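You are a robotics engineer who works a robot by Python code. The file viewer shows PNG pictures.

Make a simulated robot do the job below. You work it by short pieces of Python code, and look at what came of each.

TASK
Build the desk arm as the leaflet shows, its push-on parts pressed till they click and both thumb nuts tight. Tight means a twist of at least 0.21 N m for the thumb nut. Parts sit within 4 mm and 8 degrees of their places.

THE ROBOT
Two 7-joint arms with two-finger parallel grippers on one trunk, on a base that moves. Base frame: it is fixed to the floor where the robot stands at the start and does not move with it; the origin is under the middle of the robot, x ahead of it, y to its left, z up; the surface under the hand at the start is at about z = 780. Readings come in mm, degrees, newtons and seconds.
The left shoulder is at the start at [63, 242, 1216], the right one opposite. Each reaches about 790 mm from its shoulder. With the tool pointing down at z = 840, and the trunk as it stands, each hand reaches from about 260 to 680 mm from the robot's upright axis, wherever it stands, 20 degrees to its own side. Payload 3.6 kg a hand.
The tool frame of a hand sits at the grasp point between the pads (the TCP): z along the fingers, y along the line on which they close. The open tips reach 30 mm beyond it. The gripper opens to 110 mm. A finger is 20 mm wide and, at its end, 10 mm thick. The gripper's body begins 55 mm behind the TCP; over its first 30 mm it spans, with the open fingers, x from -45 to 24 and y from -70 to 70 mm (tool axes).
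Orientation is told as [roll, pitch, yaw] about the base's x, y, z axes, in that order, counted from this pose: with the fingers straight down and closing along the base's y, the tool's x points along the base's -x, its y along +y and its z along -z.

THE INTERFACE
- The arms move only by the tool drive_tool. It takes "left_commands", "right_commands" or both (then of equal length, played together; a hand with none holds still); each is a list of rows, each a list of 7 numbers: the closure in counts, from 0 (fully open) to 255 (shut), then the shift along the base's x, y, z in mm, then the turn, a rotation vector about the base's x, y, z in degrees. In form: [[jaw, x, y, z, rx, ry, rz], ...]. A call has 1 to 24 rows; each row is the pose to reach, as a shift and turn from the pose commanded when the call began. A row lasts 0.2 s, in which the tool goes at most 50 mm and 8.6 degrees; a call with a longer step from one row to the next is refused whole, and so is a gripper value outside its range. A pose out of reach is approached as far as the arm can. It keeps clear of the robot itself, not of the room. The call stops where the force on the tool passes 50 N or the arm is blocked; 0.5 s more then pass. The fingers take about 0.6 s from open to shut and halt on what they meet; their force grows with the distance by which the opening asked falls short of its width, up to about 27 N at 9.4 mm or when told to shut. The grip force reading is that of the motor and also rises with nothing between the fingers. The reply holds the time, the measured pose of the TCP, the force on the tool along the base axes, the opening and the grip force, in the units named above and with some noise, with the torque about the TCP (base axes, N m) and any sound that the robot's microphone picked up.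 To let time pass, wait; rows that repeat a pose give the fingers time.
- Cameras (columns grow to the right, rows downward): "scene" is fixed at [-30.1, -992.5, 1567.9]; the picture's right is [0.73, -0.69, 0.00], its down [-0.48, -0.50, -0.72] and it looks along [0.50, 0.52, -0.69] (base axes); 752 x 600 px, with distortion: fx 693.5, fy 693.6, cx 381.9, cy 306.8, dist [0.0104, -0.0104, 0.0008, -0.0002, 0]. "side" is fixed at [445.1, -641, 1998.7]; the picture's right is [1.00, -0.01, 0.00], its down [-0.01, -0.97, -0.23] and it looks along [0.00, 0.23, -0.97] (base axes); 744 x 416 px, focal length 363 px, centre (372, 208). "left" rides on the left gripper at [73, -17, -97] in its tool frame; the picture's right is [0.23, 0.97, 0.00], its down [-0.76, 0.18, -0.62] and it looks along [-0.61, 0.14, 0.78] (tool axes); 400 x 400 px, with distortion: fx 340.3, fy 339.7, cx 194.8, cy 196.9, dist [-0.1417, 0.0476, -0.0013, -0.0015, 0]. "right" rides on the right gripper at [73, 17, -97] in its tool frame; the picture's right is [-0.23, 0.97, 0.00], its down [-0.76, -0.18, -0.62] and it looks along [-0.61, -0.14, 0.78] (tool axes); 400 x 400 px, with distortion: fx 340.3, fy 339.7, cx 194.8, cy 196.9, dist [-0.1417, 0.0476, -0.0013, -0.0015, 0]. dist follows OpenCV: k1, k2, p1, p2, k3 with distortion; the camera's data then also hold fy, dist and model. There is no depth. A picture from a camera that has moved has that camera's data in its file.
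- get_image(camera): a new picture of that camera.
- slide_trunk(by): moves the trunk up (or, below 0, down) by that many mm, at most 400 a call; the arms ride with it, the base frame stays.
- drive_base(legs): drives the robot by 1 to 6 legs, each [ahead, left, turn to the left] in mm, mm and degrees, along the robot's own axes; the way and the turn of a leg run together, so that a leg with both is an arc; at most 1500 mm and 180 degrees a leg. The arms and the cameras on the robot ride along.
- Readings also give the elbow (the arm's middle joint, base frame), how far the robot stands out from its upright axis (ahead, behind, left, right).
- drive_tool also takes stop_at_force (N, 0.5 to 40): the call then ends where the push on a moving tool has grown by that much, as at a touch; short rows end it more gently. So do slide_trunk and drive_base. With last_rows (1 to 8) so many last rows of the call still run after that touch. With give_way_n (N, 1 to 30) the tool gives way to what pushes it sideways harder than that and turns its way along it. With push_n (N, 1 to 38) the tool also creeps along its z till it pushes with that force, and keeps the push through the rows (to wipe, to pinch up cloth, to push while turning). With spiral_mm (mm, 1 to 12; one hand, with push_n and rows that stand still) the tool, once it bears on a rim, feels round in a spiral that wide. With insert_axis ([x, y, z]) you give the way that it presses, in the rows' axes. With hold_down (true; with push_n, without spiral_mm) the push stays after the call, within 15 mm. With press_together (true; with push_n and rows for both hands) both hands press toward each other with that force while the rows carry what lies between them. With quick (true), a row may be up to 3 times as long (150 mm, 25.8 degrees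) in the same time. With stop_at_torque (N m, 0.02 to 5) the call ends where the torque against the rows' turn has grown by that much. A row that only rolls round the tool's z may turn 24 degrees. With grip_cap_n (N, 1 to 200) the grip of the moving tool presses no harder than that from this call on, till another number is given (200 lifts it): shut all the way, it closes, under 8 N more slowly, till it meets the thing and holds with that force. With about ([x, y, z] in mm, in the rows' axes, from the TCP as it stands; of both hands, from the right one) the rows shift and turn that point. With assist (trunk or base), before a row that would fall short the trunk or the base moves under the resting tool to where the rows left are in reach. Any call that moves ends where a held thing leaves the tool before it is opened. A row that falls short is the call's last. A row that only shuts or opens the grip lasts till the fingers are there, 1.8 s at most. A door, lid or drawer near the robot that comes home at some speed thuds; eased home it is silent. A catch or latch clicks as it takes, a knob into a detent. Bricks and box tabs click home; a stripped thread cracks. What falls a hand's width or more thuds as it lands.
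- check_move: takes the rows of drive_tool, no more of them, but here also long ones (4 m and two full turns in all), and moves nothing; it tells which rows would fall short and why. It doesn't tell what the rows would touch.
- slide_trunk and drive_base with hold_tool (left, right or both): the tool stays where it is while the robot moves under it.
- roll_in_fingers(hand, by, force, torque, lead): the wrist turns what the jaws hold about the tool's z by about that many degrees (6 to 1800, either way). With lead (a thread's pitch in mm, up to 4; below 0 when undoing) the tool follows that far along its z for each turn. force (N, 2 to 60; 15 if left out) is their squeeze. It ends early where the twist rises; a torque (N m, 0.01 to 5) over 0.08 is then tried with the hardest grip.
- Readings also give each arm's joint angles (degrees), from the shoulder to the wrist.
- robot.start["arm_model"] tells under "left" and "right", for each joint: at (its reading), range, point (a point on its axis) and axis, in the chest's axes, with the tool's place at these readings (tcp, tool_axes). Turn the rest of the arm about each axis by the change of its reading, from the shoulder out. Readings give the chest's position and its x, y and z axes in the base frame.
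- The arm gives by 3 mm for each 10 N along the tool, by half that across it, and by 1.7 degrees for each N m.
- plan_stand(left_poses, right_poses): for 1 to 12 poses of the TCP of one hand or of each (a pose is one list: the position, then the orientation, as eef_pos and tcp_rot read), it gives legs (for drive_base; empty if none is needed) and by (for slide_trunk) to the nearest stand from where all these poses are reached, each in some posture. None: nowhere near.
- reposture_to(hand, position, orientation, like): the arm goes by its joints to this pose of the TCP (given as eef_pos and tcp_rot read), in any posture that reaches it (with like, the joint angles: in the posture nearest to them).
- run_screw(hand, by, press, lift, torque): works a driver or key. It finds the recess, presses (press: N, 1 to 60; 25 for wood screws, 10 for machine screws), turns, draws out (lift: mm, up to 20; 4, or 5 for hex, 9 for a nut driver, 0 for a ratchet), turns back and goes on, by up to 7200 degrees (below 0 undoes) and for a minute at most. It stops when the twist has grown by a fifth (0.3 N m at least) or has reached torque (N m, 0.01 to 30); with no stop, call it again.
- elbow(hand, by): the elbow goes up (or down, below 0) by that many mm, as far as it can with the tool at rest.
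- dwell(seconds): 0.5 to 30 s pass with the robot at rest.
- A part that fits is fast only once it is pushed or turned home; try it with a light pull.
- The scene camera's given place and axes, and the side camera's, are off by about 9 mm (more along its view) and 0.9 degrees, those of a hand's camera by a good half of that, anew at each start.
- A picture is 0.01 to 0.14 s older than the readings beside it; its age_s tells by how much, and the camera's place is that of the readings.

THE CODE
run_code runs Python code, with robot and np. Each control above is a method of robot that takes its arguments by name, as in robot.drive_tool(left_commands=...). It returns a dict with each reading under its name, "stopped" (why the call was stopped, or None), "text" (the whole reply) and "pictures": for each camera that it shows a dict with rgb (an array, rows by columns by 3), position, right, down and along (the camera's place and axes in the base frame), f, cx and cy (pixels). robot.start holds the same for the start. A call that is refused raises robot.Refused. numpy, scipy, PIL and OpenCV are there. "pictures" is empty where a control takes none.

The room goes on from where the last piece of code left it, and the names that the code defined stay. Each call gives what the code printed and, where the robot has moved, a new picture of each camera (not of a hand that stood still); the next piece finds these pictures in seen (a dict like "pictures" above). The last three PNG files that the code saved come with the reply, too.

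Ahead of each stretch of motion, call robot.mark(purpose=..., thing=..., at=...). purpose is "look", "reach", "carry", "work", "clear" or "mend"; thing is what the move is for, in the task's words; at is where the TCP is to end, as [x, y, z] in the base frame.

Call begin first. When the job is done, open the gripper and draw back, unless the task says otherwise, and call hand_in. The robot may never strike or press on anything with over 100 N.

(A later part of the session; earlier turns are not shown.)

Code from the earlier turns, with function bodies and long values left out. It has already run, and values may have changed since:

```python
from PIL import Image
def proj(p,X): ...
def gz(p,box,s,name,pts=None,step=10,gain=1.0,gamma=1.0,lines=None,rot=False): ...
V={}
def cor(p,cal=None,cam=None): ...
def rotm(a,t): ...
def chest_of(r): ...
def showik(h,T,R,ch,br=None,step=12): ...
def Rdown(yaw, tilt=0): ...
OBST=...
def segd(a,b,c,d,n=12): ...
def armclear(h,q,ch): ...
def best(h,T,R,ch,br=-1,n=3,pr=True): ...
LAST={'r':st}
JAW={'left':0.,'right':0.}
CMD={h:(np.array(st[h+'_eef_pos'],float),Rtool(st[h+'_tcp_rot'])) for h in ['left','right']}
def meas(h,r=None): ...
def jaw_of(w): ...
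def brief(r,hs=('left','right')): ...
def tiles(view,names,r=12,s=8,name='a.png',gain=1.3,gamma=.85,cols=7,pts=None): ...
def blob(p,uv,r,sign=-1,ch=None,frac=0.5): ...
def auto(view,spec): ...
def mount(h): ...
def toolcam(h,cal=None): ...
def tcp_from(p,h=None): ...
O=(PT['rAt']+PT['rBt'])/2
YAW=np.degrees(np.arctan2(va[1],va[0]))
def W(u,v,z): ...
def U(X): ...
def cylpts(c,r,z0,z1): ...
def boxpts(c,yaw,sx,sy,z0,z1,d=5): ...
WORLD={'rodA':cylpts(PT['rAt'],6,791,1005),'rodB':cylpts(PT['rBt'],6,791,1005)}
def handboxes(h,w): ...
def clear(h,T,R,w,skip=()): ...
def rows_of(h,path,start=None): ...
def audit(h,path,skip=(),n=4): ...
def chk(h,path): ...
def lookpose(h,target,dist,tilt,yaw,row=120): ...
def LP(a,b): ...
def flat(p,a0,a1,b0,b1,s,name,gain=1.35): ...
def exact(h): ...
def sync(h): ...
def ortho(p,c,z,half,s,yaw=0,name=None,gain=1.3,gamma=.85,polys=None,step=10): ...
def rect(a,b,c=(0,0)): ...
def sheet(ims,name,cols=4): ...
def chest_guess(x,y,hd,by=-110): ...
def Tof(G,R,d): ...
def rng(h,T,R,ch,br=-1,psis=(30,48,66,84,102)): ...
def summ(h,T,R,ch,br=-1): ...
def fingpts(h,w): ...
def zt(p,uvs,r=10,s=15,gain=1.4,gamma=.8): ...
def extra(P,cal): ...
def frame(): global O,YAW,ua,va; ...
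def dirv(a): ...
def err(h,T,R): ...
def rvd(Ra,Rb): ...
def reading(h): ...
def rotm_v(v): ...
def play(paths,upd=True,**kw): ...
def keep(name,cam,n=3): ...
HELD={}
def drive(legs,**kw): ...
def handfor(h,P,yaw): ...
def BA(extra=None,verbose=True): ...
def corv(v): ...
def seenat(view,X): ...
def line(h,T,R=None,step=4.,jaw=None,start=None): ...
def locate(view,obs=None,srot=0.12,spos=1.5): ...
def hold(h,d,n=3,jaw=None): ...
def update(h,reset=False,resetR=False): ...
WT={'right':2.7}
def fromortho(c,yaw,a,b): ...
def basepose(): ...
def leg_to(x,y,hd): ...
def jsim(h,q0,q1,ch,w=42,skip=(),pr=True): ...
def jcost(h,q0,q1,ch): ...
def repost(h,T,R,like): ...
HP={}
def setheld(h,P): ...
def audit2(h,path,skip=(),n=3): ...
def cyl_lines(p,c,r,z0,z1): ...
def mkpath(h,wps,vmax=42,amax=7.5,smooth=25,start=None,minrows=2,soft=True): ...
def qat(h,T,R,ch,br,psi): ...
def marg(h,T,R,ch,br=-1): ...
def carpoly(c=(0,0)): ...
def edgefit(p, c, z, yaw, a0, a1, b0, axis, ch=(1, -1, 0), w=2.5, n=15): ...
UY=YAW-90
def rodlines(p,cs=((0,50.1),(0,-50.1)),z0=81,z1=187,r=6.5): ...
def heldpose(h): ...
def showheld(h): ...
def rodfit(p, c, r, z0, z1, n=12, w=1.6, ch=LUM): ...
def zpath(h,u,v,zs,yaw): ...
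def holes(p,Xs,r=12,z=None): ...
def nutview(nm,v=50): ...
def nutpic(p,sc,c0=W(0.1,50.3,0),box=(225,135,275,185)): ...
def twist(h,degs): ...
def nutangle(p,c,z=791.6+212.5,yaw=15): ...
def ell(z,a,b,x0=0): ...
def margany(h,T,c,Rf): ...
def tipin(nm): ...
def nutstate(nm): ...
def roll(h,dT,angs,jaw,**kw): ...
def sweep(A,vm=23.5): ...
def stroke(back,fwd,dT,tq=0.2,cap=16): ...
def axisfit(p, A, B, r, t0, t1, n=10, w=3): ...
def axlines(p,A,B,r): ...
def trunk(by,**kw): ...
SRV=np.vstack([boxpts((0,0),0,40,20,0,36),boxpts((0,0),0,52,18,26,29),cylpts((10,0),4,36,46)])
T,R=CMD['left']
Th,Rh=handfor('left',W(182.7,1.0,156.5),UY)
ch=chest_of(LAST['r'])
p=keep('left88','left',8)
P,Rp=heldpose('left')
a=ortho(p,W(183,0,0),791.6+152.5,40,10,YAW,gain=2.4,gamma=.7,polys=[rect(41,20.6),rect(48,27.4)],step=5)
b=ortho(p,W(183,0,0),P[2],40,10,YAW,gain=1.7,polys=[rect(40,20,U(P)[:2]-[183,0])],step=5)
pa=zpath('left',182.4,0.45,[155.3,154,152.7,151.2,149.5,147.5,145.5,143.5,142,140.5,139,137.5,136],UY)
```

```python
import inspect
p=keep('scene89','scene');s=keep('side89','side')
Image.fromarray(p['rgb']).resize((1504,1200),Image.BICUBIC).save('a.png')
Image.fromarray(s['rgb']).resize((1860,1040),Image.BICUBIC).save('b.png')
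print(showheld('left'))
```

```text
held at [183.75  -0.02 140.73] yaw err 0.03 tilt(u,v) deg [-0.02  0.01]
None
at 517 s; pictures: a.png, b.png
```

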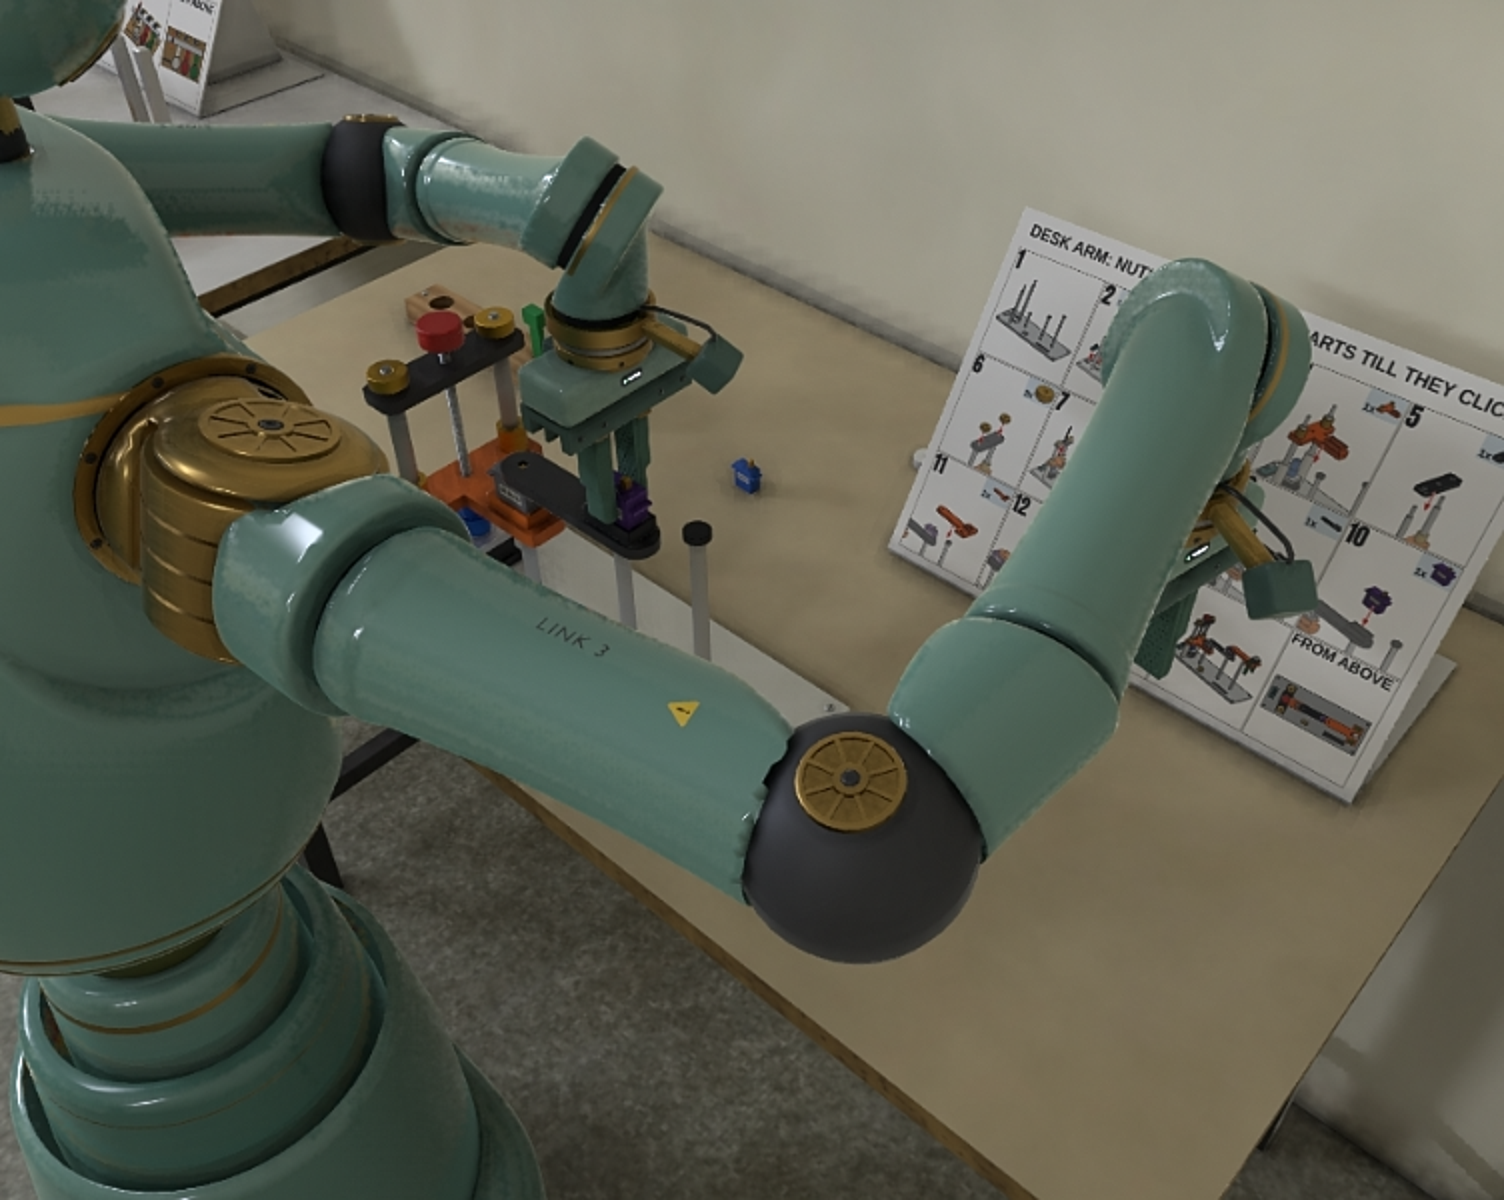

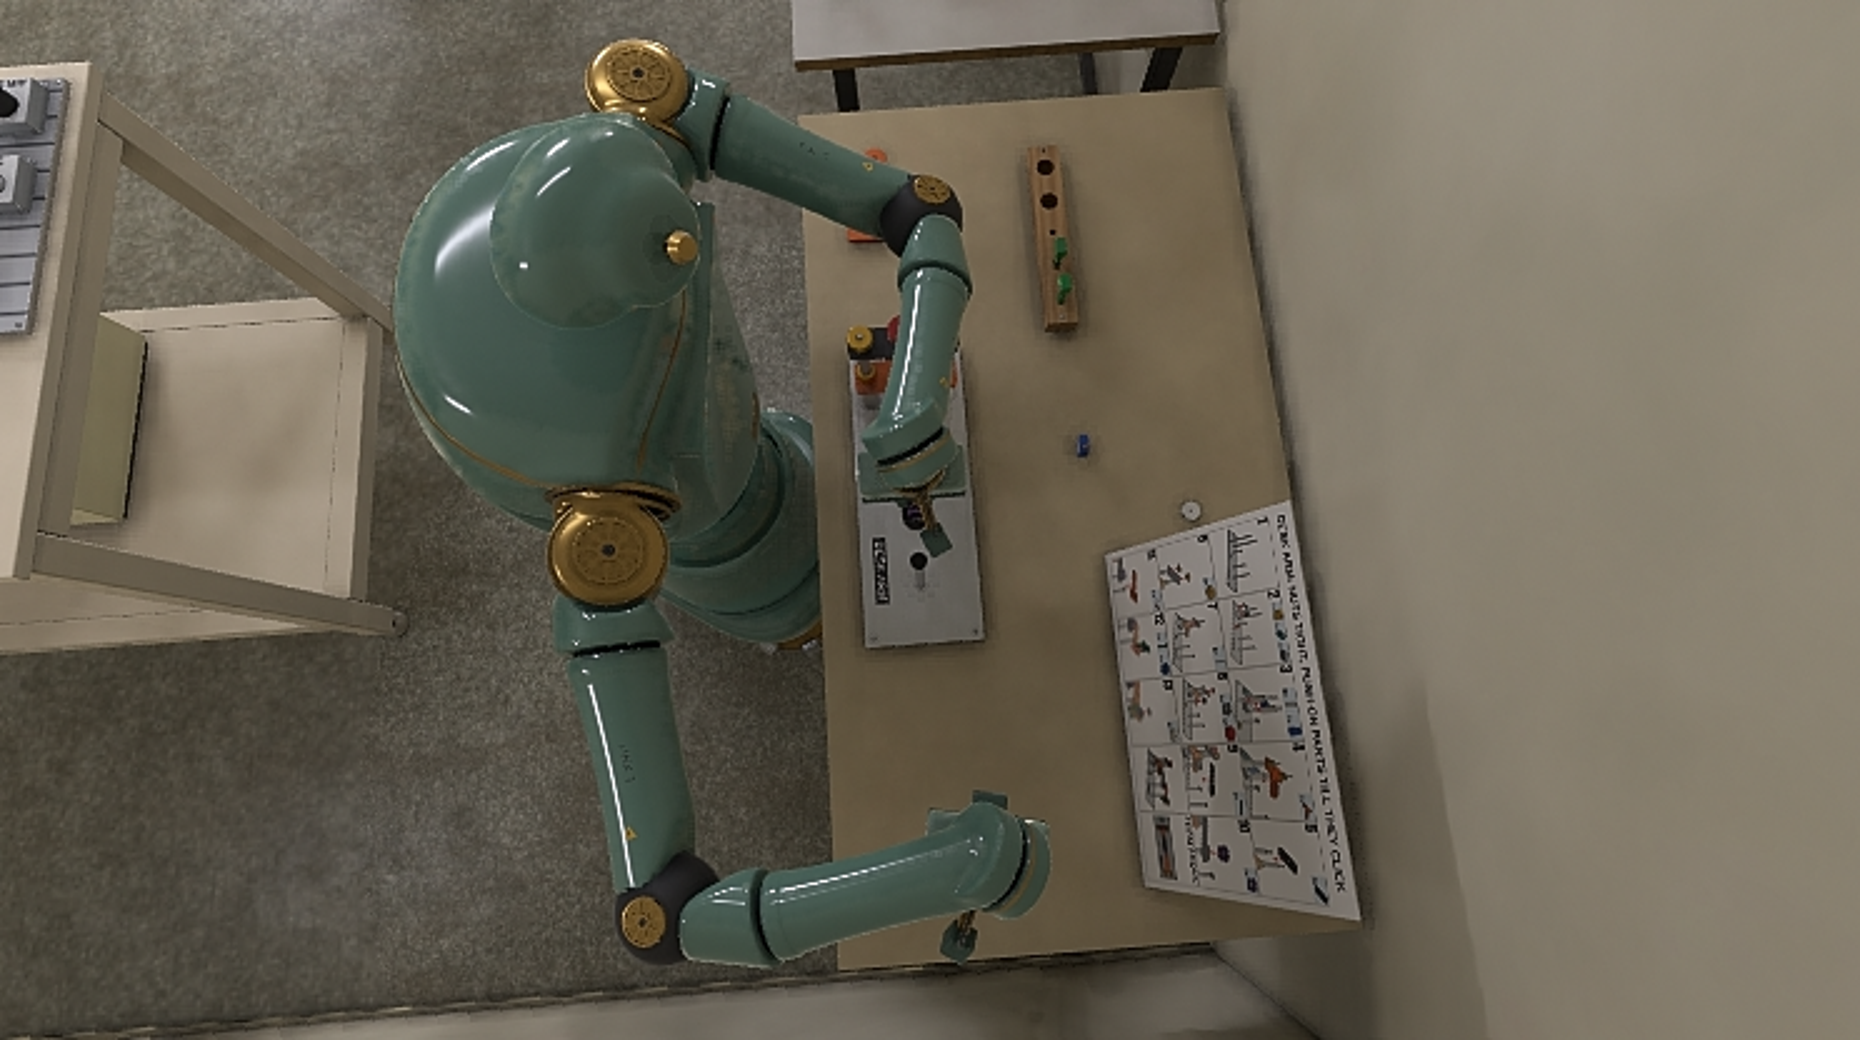

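```python
fa=np.array([360,130,790.])
for k,p in V.items():
    if 'cam' not in p: 
        continue
    q=cor(p);uv=proj(q,np.array([fa,[800,-650,900]]))
    d=[np.dot(x-q['position'],q['along']) for x in (fa,np.array([800,-650,900]))]
    H,Wd=p['rgb'].shape[:2]
    ok=[d[i]>0 and 10<uv[i][0]<Wd-10 and 10<uv[i][1]<H-10 for i in (0,1)]
    if p['cam'] in('left','right') and (ok[0] or ok[1]): print(k,ok,np.round(d),uv.round(0).tolist())
print([k for k,p in V.items() if 'cam' not in p])
import os;print(sorted(os.listdir('.')))
```

```text
right0 [np.False_, np.True_] [393. 692.] [[719.0, -123.0], [165.0, 285.0]]
right1 [np.False_, np.True_] [293. 577.] [[1234.0, -305.0], [159.0, 347.0]]
right2 [np.False_, np.True_] [227. 511.] [[8105.0, -3791.0], [243.0, 314.0]]
right3 [np.False_, np.True_] [-108.  213.] [[-332140.0, 185997.0], [94.0, 73.0]]
left34 [np.True_, np.False_] [467. 122.] [[42.0, 282.0], [38794.0, -8783.0]]
left35 [np.True_, np.False_] [470. 122.] [[41.0, 284.0], [36975.0, -8803.0]]
left38 [np.True_, np.False_] [552. -85.] [[158.0, 268.0], [80716.0, 155714.0]]
left39 [np.True_, np.False_] [ 525. -109.] [[158.0, 286.0], [20307.0, 37721.0]]
right45 [np.True_, np.False_] [695. 270.] [[374.0, 380.0], [-164.0, 256.0]]
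left47 [np.False_, np.True_] [116. 583.] [[64.0, -8955.0], [301.0, 376.0]]
left48 [np.False_, np.True_] [112. 578.] [[-10.0, -10898.0], [301.0, 377.0]]
left49 [np.False_, np.True_] [103. 570.] [[-61.0, -14577.0], [302.0, 384.0]]
left52 [np.True_, np.False_] [ 516. -136.] [[154.0, 262.0], [2414.0, 12930.0]]
left53 [np.True_, np.False_] [ 518. -128.] [[179.0, 264.0], [5735.0, 18364.0]]
left54 [np.True_, np.False_] [ 518. -127.] [[182.0, 264.0], [6172.0, 18954.0]]
left55 [np.True_, np.False_] [ 518. -125.] [[184.0, 264.0], [6925.0, 20468.0]]
left61 [np.True_, np.False_] [ 503. -139.] [[116.0, 252.0], [9050.0, 18672.0]]
left62 [np.True_, np.False_] [512. -13.] [[227.0, 259.0], [3268863723.0, 2398593512.0]]
left63_0 [np.True_, np.False_] [512. -14.] [[227.0, 259.0], [3038240505.0, 2229446414.0]]
left63_1 [np.True_, np.False_] [511. -14.] [[227.0, 259.0], [2398708426.0, 1757719243.0]]
left63_2 [np.True_, np.False_] [510. -15.] [[227.0, 260.0], [1913744826.0, 1400400934.0]]
left63_3 [np.True_, np.False_] [510. -15.] [[228.0, 260.0], [1541528679.0, 1126459134.0]]
left69 [np.False_, np.True_] [279. 741.] [[29.0, -300.0], [40.0, 336.0]]
left70 [np.False_, np.True_] [263. 724.] [[446.0, -451.0], [182.0, 329.0]]
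left71 [np.False_, np.True_] [181. 642.] [[781.0, -1086.0], [181.0, 377.0]]
left75 [np.True_, np.False_] [213. 596.] [[35.0, 117.0], [400.0, 495.0]]
right77 [np.True_, np.False_] [472. -51.] [[280.0, 334.0], [1472101.0, 936874.0]]
right80 [np.True_, np.False_] [514.  -7.] [[263.0, 246.0], [54499294596.0, 48200482638.0]]
right81 [np.True_, np.False_] [583.  62.] [[270.0, 279.0], [-649934.0, -507850.0]]
right84 [np.True_, np.False_] [499. -21.] [[279.0, 329.0], [115792619.0, 74183146.0]]
right85 [np.True_, np.False_] [496. -24.] [[279.0, 330.0], [63489728.0, 40518215.0]]
left86 [np.True_, np.False_] [213. 596.] [[35.0, 117.0], [400.0, 495.0]]
left88 [np.True_, np.False_] [600. -37.] [[146.0, 336.0], [2691233.0, 3373951.0]]
[]
['.link', '.mark', '.new', '.shown', 'a.png', 'b.png', 'c.png', 'now.json', 'pics', 'printed.txt']
at 517 s; pictures: none, as the robot has not moved
```

```python
p=cor(V['left86'])
ims=[ortho(p,(360,130),790.5,95,4.5,yaw=0,gain=1.5),ortho(cor(V['left1']) if 'cam' in V['left1'] else V['left1'],(360,130),790.5,95,4.5,yaw=0,gain=1.5)]
sheet(ims,'a.png',2)
ims=[Image.fromarray(V[k]['rgb']).resize((600,600),Image.BICUBIC) for k in('right3','right4','right5','right6','right2','left2')]
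sheet(ims,'b.png',3)
gz(V['scene0'],(430,200,720,420),6,'c.png',step=0,gain=1.3)
```

```text
at 517 s; pictures: a.png, b.png, c.png
```

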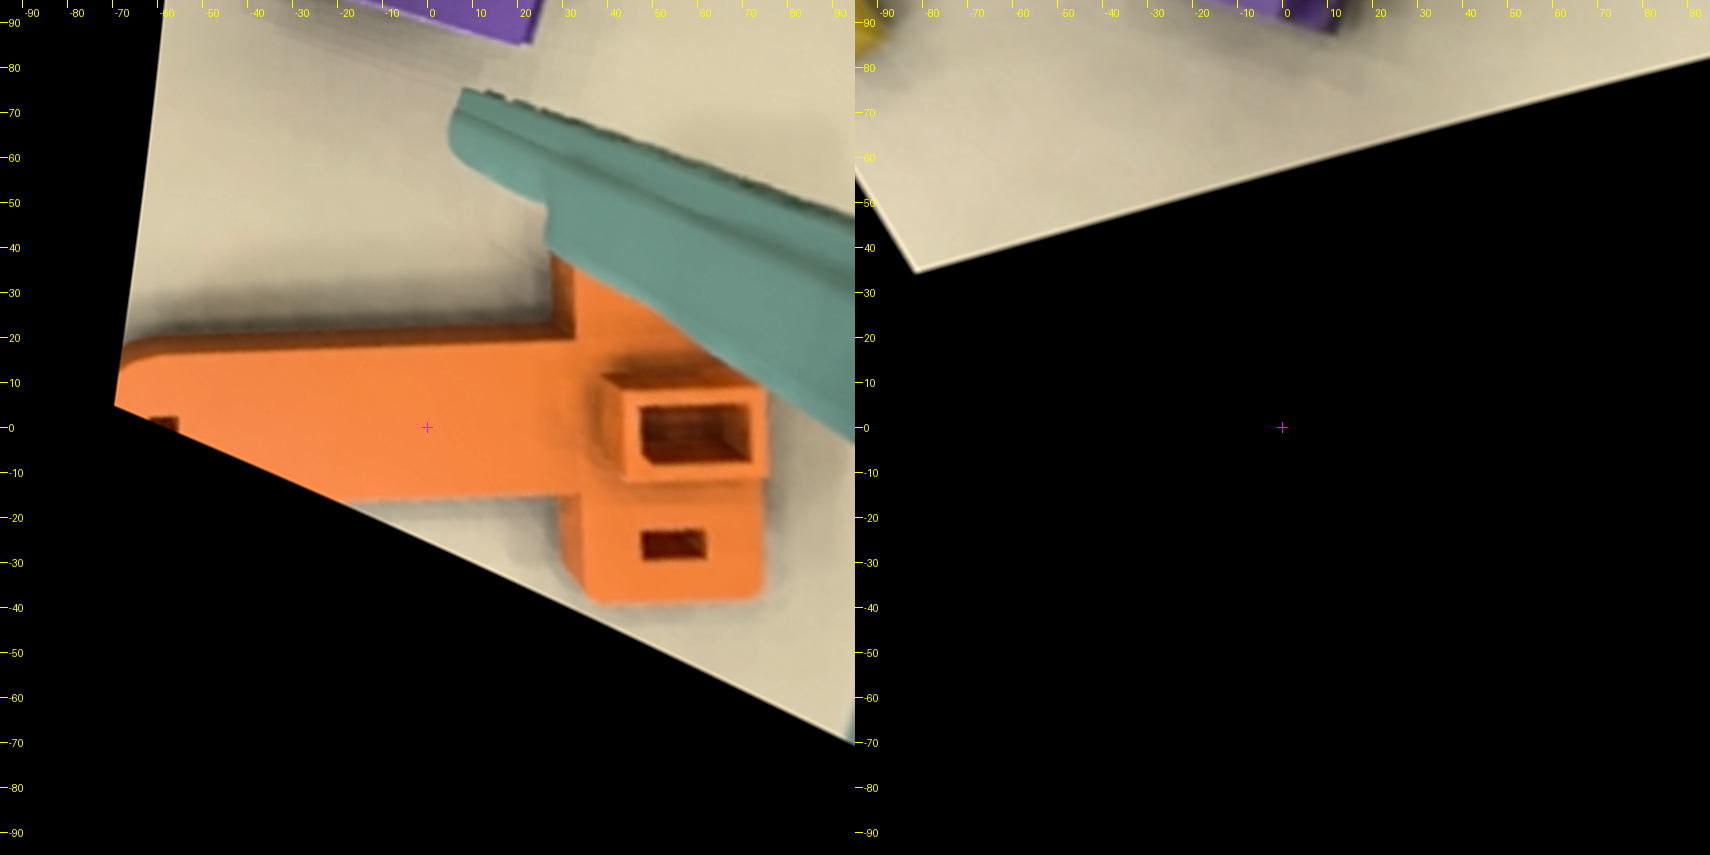

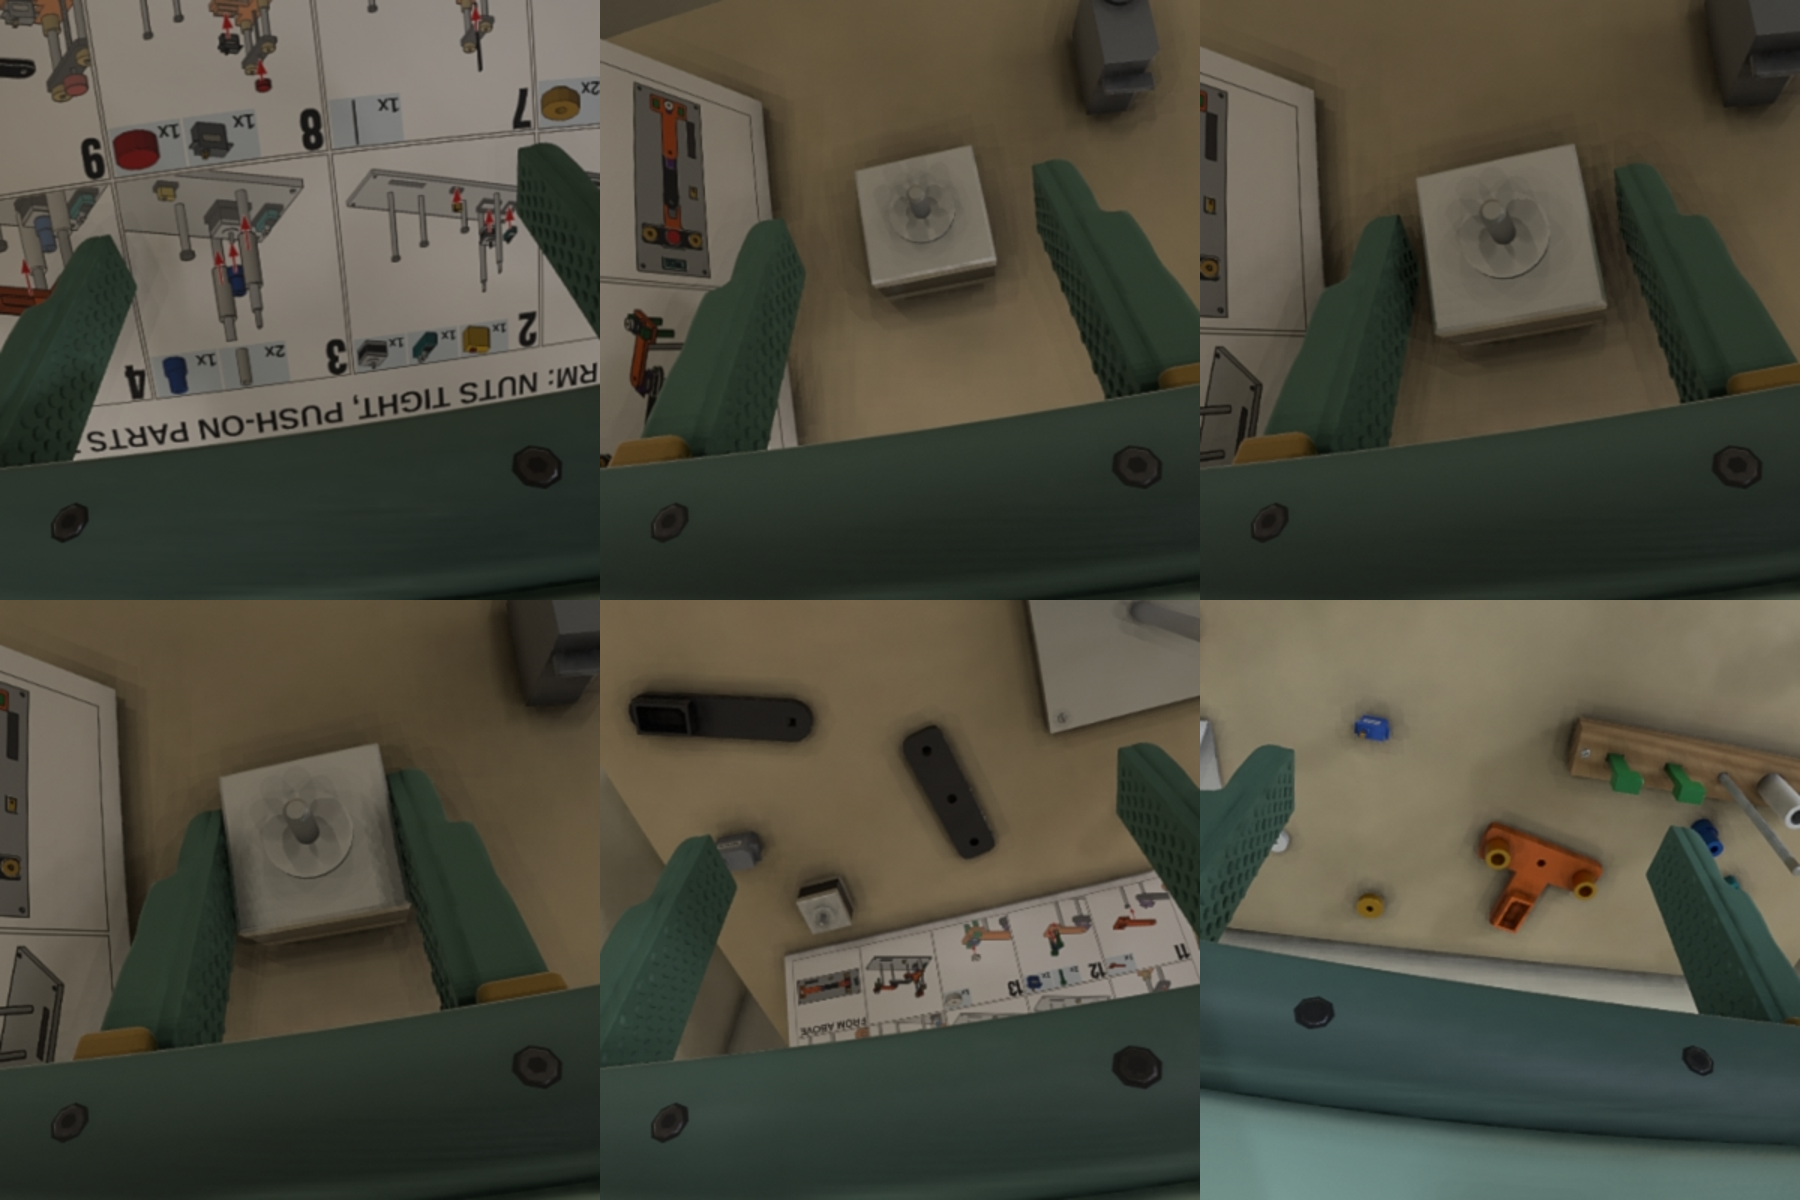

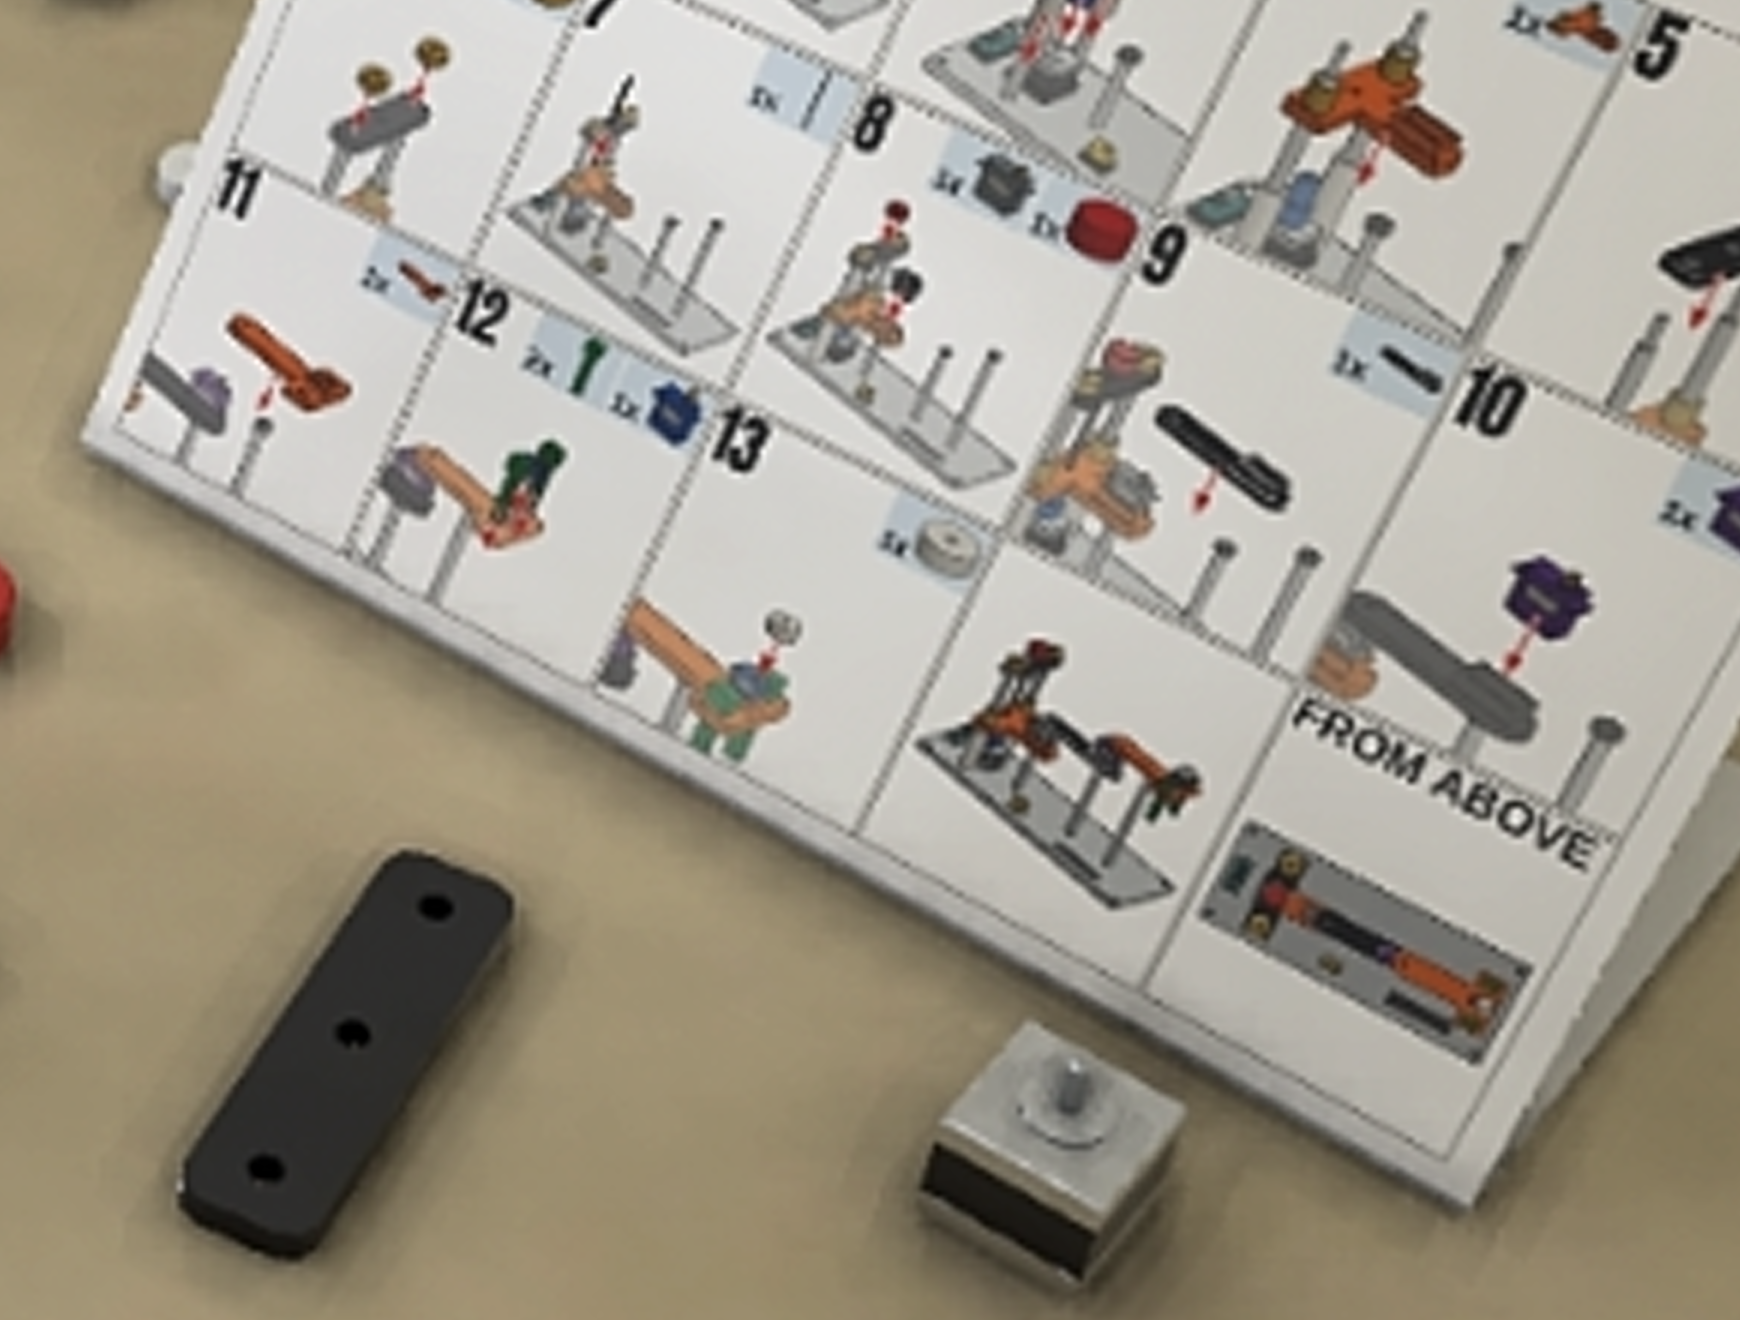

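```python
p=keep('left89','left')
im=ortho(p,W(192.5,0.4,0)[:2],O[2]+186.5,25,16,yaw=YAW,gain=1.5,step=5)
Image.fromarray(p['rgb']).resize((800,800),Image.BICUBIC).save('b.png');im.save('a.png')
print(SRV.min(0),SRV.max(0))
r=LAST['r'];ch=chest_of(r)
faY=-88.2
Th=np.array([359.3,174.7,812.3])
for z in(812.3,852):
    rng('left',np.array([Th[0],Th[1],z]),Rdown(faY+180),ch)
rng('left',W(204.5,.4,179+32),Rdown(94),ch)
rng('left',W(204.5,.4,200+32),Rdown(94),ch)
```

```text
[-26. -10.   0.] [26. 10. 46.]
left [359. 175. 812.] psi [6] [138]
     30 [-30. 124. -15. 128.  79. -32. 157.] [ 268.  265. 1262.] m15 c250
     48 [-21. 109. -15. 128.  85. -51. 153.] [ 211.  299. 1217.] m16 c250
     66 [ 19.  94. -45. 128.  88. -70. 152.] [ 159.  314. 1158.] m16 c250
     84 [-34.  77.  17. 128.  91. -89. 152.] [ 118.  307. 1091.] m16 c241
     102 [ -21.   62.   14.  128.   94. -109.  153.] [  91.  281. 1020.] m16 c170
left [359. 175. 852.] psi [-30] [126]
     30 [-19. 127. -22. 131.  90. -32. 149.] [ 252.  255. 1298.] m13 c250
     48 [ -7. 113. -23. 131.  93. -52. 150.] [ 198.  293. 1251.] m13 c250
     66 [ 26.  99. -47. 131.  96. -72. 152.] [ 150.  312. 1187.] m13 c250
     84 [ 129.  101. -140.  131.   99.  -92.  154.] [ 114.  311. 1114.] m7 c250
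     84 [-51.  79.  40. 131.  99. -92. 154.] [ 114.  311. 1114.] m13 c250
     102 [ -24.   65.   23.  131.  103. -114.  158.] [  93.  289. 1039.] m13 c189
left [ 423. -395. 1003.] psi [42] [126]
     48 [ 131.  -19. -111.   83.  148.  -79. -156.] [ 391. -125. 1292.] m4 c168
     66 [ 120.  -16. -101.   83.  139.  -92. -144.] [ 418. -110. 1246.] m7 c144
     84 [ 108.  -15.  -90.   83.  132. -108. -134.] [ 432. -105. 1193.] m8 c110
     102 [  96.  -16.  -79.   83.  129. -127. -123.] [ 432. -111. 1138.] m7 c69
left [ 423. -395. 1024.] psi [36] [120]
     48 [ 133.  -18. -109.   82.  151.  -81. -155.] [ 387. -121. 1301.] m5 c183
     66 [ 121.  -15.  -99.   82.  141.  -95. -144.] [ 415. -109. 1256.] m8 c158
     84 [ 110.  -15.  -88.   82.  135. -111. -133.] [ 430. -106. 1203.] m8 c124
     102 [  98.  -16.  -77.   82.  133. -130. -121.] [ 432. -113. 1149.] m7 c80
at 517 s; pictures: b.png, a.png
```

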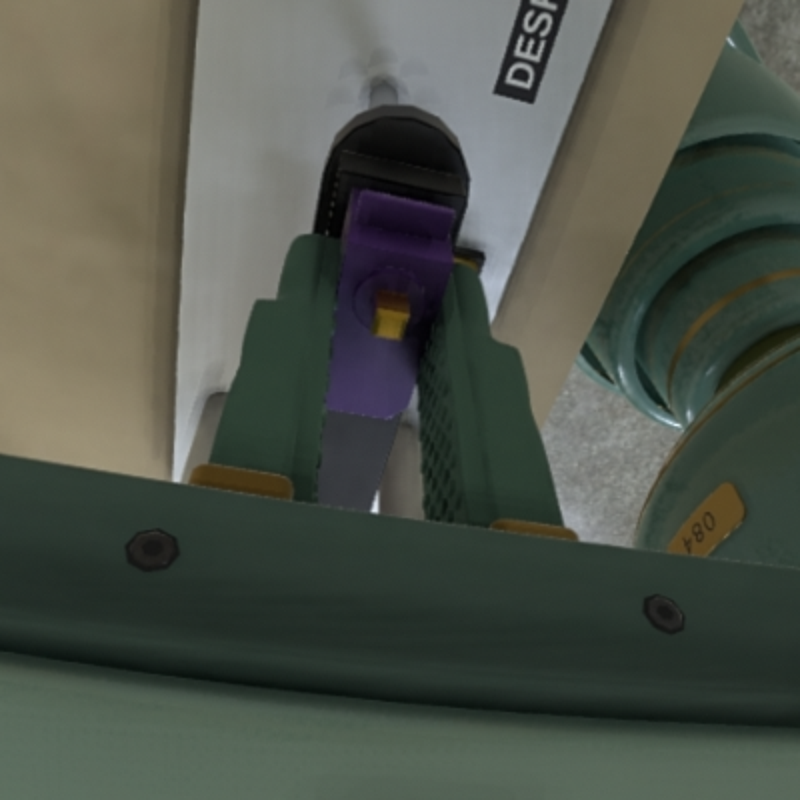

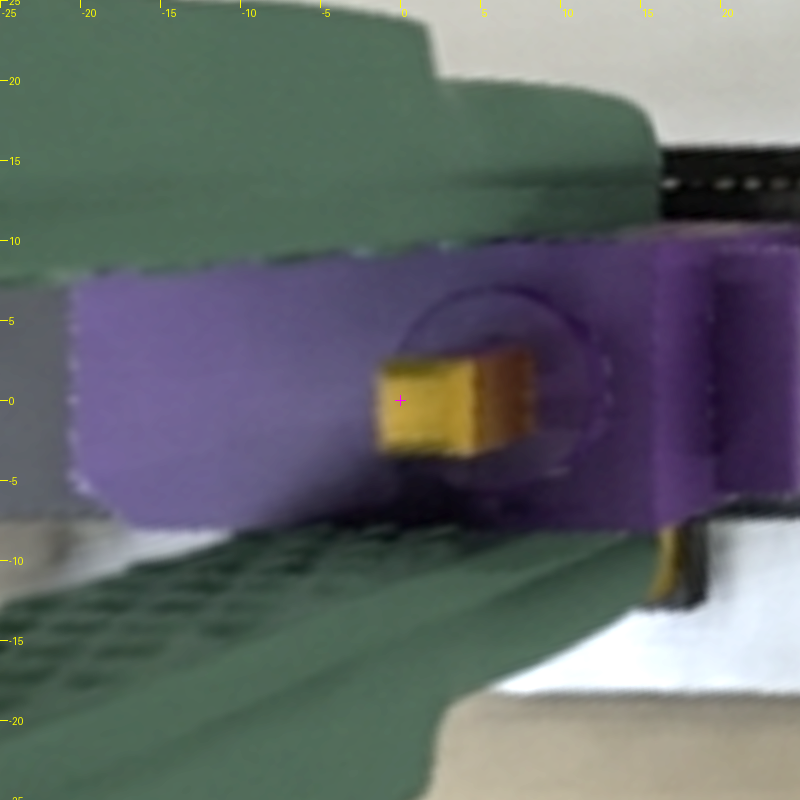

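```python
print([ (j['range']) for j in robot.start['arm_model']['left']['joints']] if 'joints' in robot.start['arm_model']['left'] else robot.start['arm_model']['left'].keys())
for z in(812.3,852):
    rng('left',np.array([Th[0],Th[1],z]),Rdown(faY+360),ch)
rng('left',W(204.5,.4,179+32),Rdown(274),ch)
rng('left',W(204.5,.4,215+32),Rdown(274),ch)
```

```text
dict_keys(['at', 'range', 'point', 'axis', 'slides', 'tcp', 'tool_axes'])
left [359. 175. 812.] psi [6] [138]
     30 [-30. 124. -15. 128.  79. -32. -23.] [ 268.  265. 1262.] m16 c250
     48 [-21. 109. -15. 128.  85. -51. -27.] [ 211.  299. 1217.] m16 c250
     66 [ 19.  94. -45. 128.  89. -70. -28.] [ 159.  314. 1158.] m16 c250
     84 [-34.  77.  17. 128.  91. -89. -28.] [ 118.  307. 1091.] m16 c241
     102 [ -21.   62.   14.  128.   94. -109.  -27.] [  91.  281. 1020.] m16 c170
left [359. 175. 852.] psi [-30] [132]
     30 [-19. 127. -22. 131.  90. -32. -31.] [ 252.  255. 1298.] m13 c250
     48 [ -7. 113. -23. 131.  93. -52. -30.] [ 198.  293. 1251.] m13 c250
     66 [ 26.  99. -47. 131.  96. -72. -28.] [ 150.  312. 1187.] m13 c250
     84 [ 129.  101. -140.  131.   99.  -92.  -26.] [ 114.  311. 1114.] m7 c250
     84 [-51.  79.  40. 131.  99. -92. -26.] [ 114.  311. 1114.] m13 c250
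     102 [ -24.   65.   23.  131.  103. -114.  -22.] [  93.  289. 1039.] m13 c189
left [ 423. -395. 1003.] psi [42] [126]
     48 [ 131.  -19. -111.   83.  148.  -79.   24.] [ 391. -125. 1292.] m4 c168
     66 [ 120.  -16. -101.   83.  139.  -92.   36.] [ 418. -110. 1246.] m7 c144
     84 [ 108.  -15.  -90.   83.  132. -108.   46.] [ 432. -105. 1193.] m8 c110
     102 [  96.  -16.  -79.   83.  129. -127.   57.] [ 432. -111. 1138.] m7 c69
left [ 423. -395. 1039.] psi [36] [120]
     48 [ 134.  -18. -108.   82.  153.  -83.   25.] [ 384. -119. 1308.] m5 c193
     66 [123. -15. -97.  82. 143. -97.  37.] [ 412. -107. 1263.] m8 c168
     84 [ 111.  -15.  -86.   82.  137. -113.   48.] [ 428. -106. 1211.] m8 c133
     102 [  99.  -17.  -75.   82.  135. -132.   60.] [ 431. -114. 1158.] m6 c87
at 517 s; pictures: none, as the robot has not moved
```

```python
h='left'
Rp=rotm([0,0,1],np.radians(UY))
WORLD['purple']=SRV@Rp.T+W(182.5,0.4,140.6)
HELD.pop(h,None);HP.pop(h,None);WT[h]=0
T0,R0c=CMD[h]
op=hold(h,(0,0,0),2,jaw_of(34))
JAW_=JAW[h];JAW[h]=jaw_of(34)
hov=np.array([359.3,174.7,852.])
wps=[(T0+[0,0,55],None,34),(np.array([490,-345,1058.]),Rdown(108),40),(np.array([555,-190,1045.]),Rdown(150),50),(np.array([520,20,975.]),Rdown(215),56),(np.array([400,155,895.]),Rdown(263),56),(hov,Rdown(271.8),56)]
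pa=mkpath(h,wps,vmax=44,amax=8.0,smooth=22)
JAW[h]=JAW_
path=op+pa
audit(h,path,n=6);chk(h,path)
for T,R,j in path[::3]: print(T.round(0),marg(h,T,R,ch))
```

```text
left 30 rows; clearance [('ua', (5.2, 'tip1', 1)), ('purple', (6.6, 'tip-1', 0)), ('p2', (28.7, 'tip1', 0)), ('table', (41.7, 'tip-1', 29)), ('nutB', (54.8, 'tip1', 12)), ('top', (55.9, 'tip1', 11))]
check: every row is in reach
[ 421. -375.  978.] (12, 470)
[ 428. -372. 1026.] (13, 475)
[ 504. -311. 1055.] (23, 489)
[ 541. -222. 1048.] (25, 467)
[ 547. -141. 1029.] (28, 436)
[ 534.  -63. 1003.] (32, 402)
[519.  14. 977.] (31, 380)
[465.  82. 938.] (20, 336)
[404. 149. 896.] (15, 310)
[363. 173. 856.] (13, 302)
at 517 s; pictures: scene, side
```

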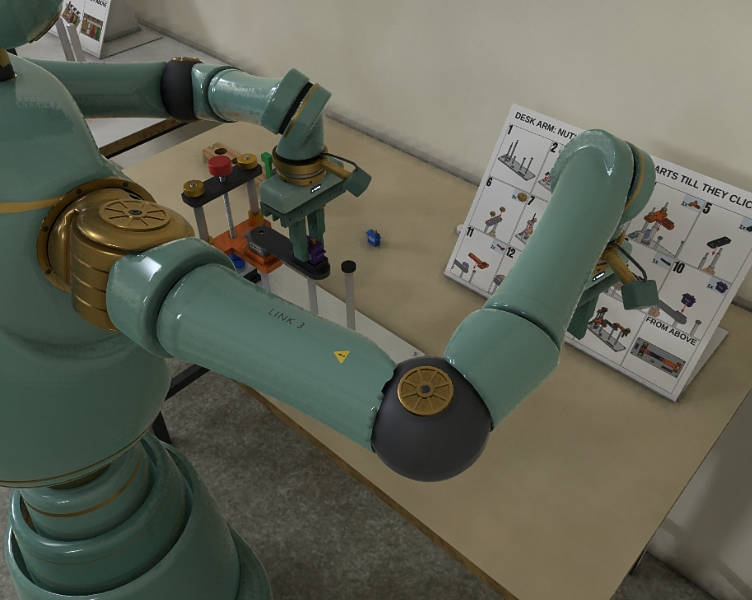

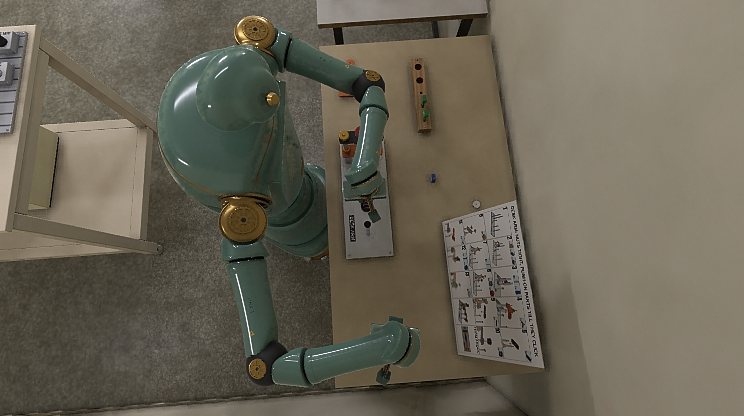

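```python
robot.mark(purpose='clear',thing='purple servo',at=(T0+[0,0,45]).round(1).tolist())
JAW[h]=jaw_of(34)
up=mkpath(h,[(T0+[0,0,45],None,34)],vmax=25,soft=False)
JAW[h]=JAW_
r=play({h:op+up})
p=keep('left90','left',2)
if not r['stopped']:
    wps=[(np.array([480,-350,1056.]),Rdown(106),40),(np.array([555,-190,1045.]),Rdown(150),50),(np.array([520,20,975.]),Rdown(215),56),(np.array([400,155,895.]),Rdown(263),56),(hov,Rdown(271.8),56)]
    pa=mkpath(h,wps,vmax=46,amax=8.2,smooth=22)
    audit(h,pa,n=5)
    robot.mark(purpose='reach',thing='forearm',at=[359.3,174.7,812.3])
    r=play({h:pa})
    q=keep('left91','left')
    ortho(q,(360,160),790.5,60,8,yaw=1.8,name='b.png',gain=1.4)
ortho(p,W(192.5,0.4,0)[:2],O[2]+186.5,25,16,yaw=YAW,gain=1.5,step=5,name='a.png')
```

```text
left pos [422.2, -373.2, 1023.4] rot [-0.1, -0.1, 94.1] F [-0.1, 0.0, -0.8] Tq [0.01, 0.04, 0.03] w 34.0 g 0.0 
   q [94.8, -12.9, -74.0, 88.1, 135.2, -136.4, -115.4] elb [436.4, -98.4, 1135.9]
   t 518.8 stopped None chest [120.9, -240.9, 1156.7] {"left joints allow a turn about the tool's z of": [70.0, -340.0]}
   innov left [0.7 2.3 0.3] [ 0.03 -0.01  0.03] k 0.67
left 27 rows; clearance [('purple', (20.3, 'tip1', 0)), ('table', (41.7, 'tip-1', 26)), ('ua', (53.5, 'tip1', 0)), ('nutB', (55.0, 'tip1', 9)), ('top', (55.9, 'tip1', 8))]
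left pos [359.9, 173.0, 852.2] rot [0.1, -0.1, -88.7] F [-0.1, 0.6, 0.1] Tq [0.01, -0.02, 0.02] w 55.2 g 0.1 
   q [80.2, 96.7, -96.5, 131.2, 97.1, -81.5, -28.0] elb [130.4, 313.9, 1154.8]
   t 524.9 stopped None chest [120.5, -240.5, 1157.1] {"left joints allow a turn about the tool's z of": [140.0, -200.0]}
   innov left [-0.1 -0.3 -0.2] [-0.   -0.08 -0.46] k 0.62
at 525 s; pictures: scene, left, side, b.png, a.png
```

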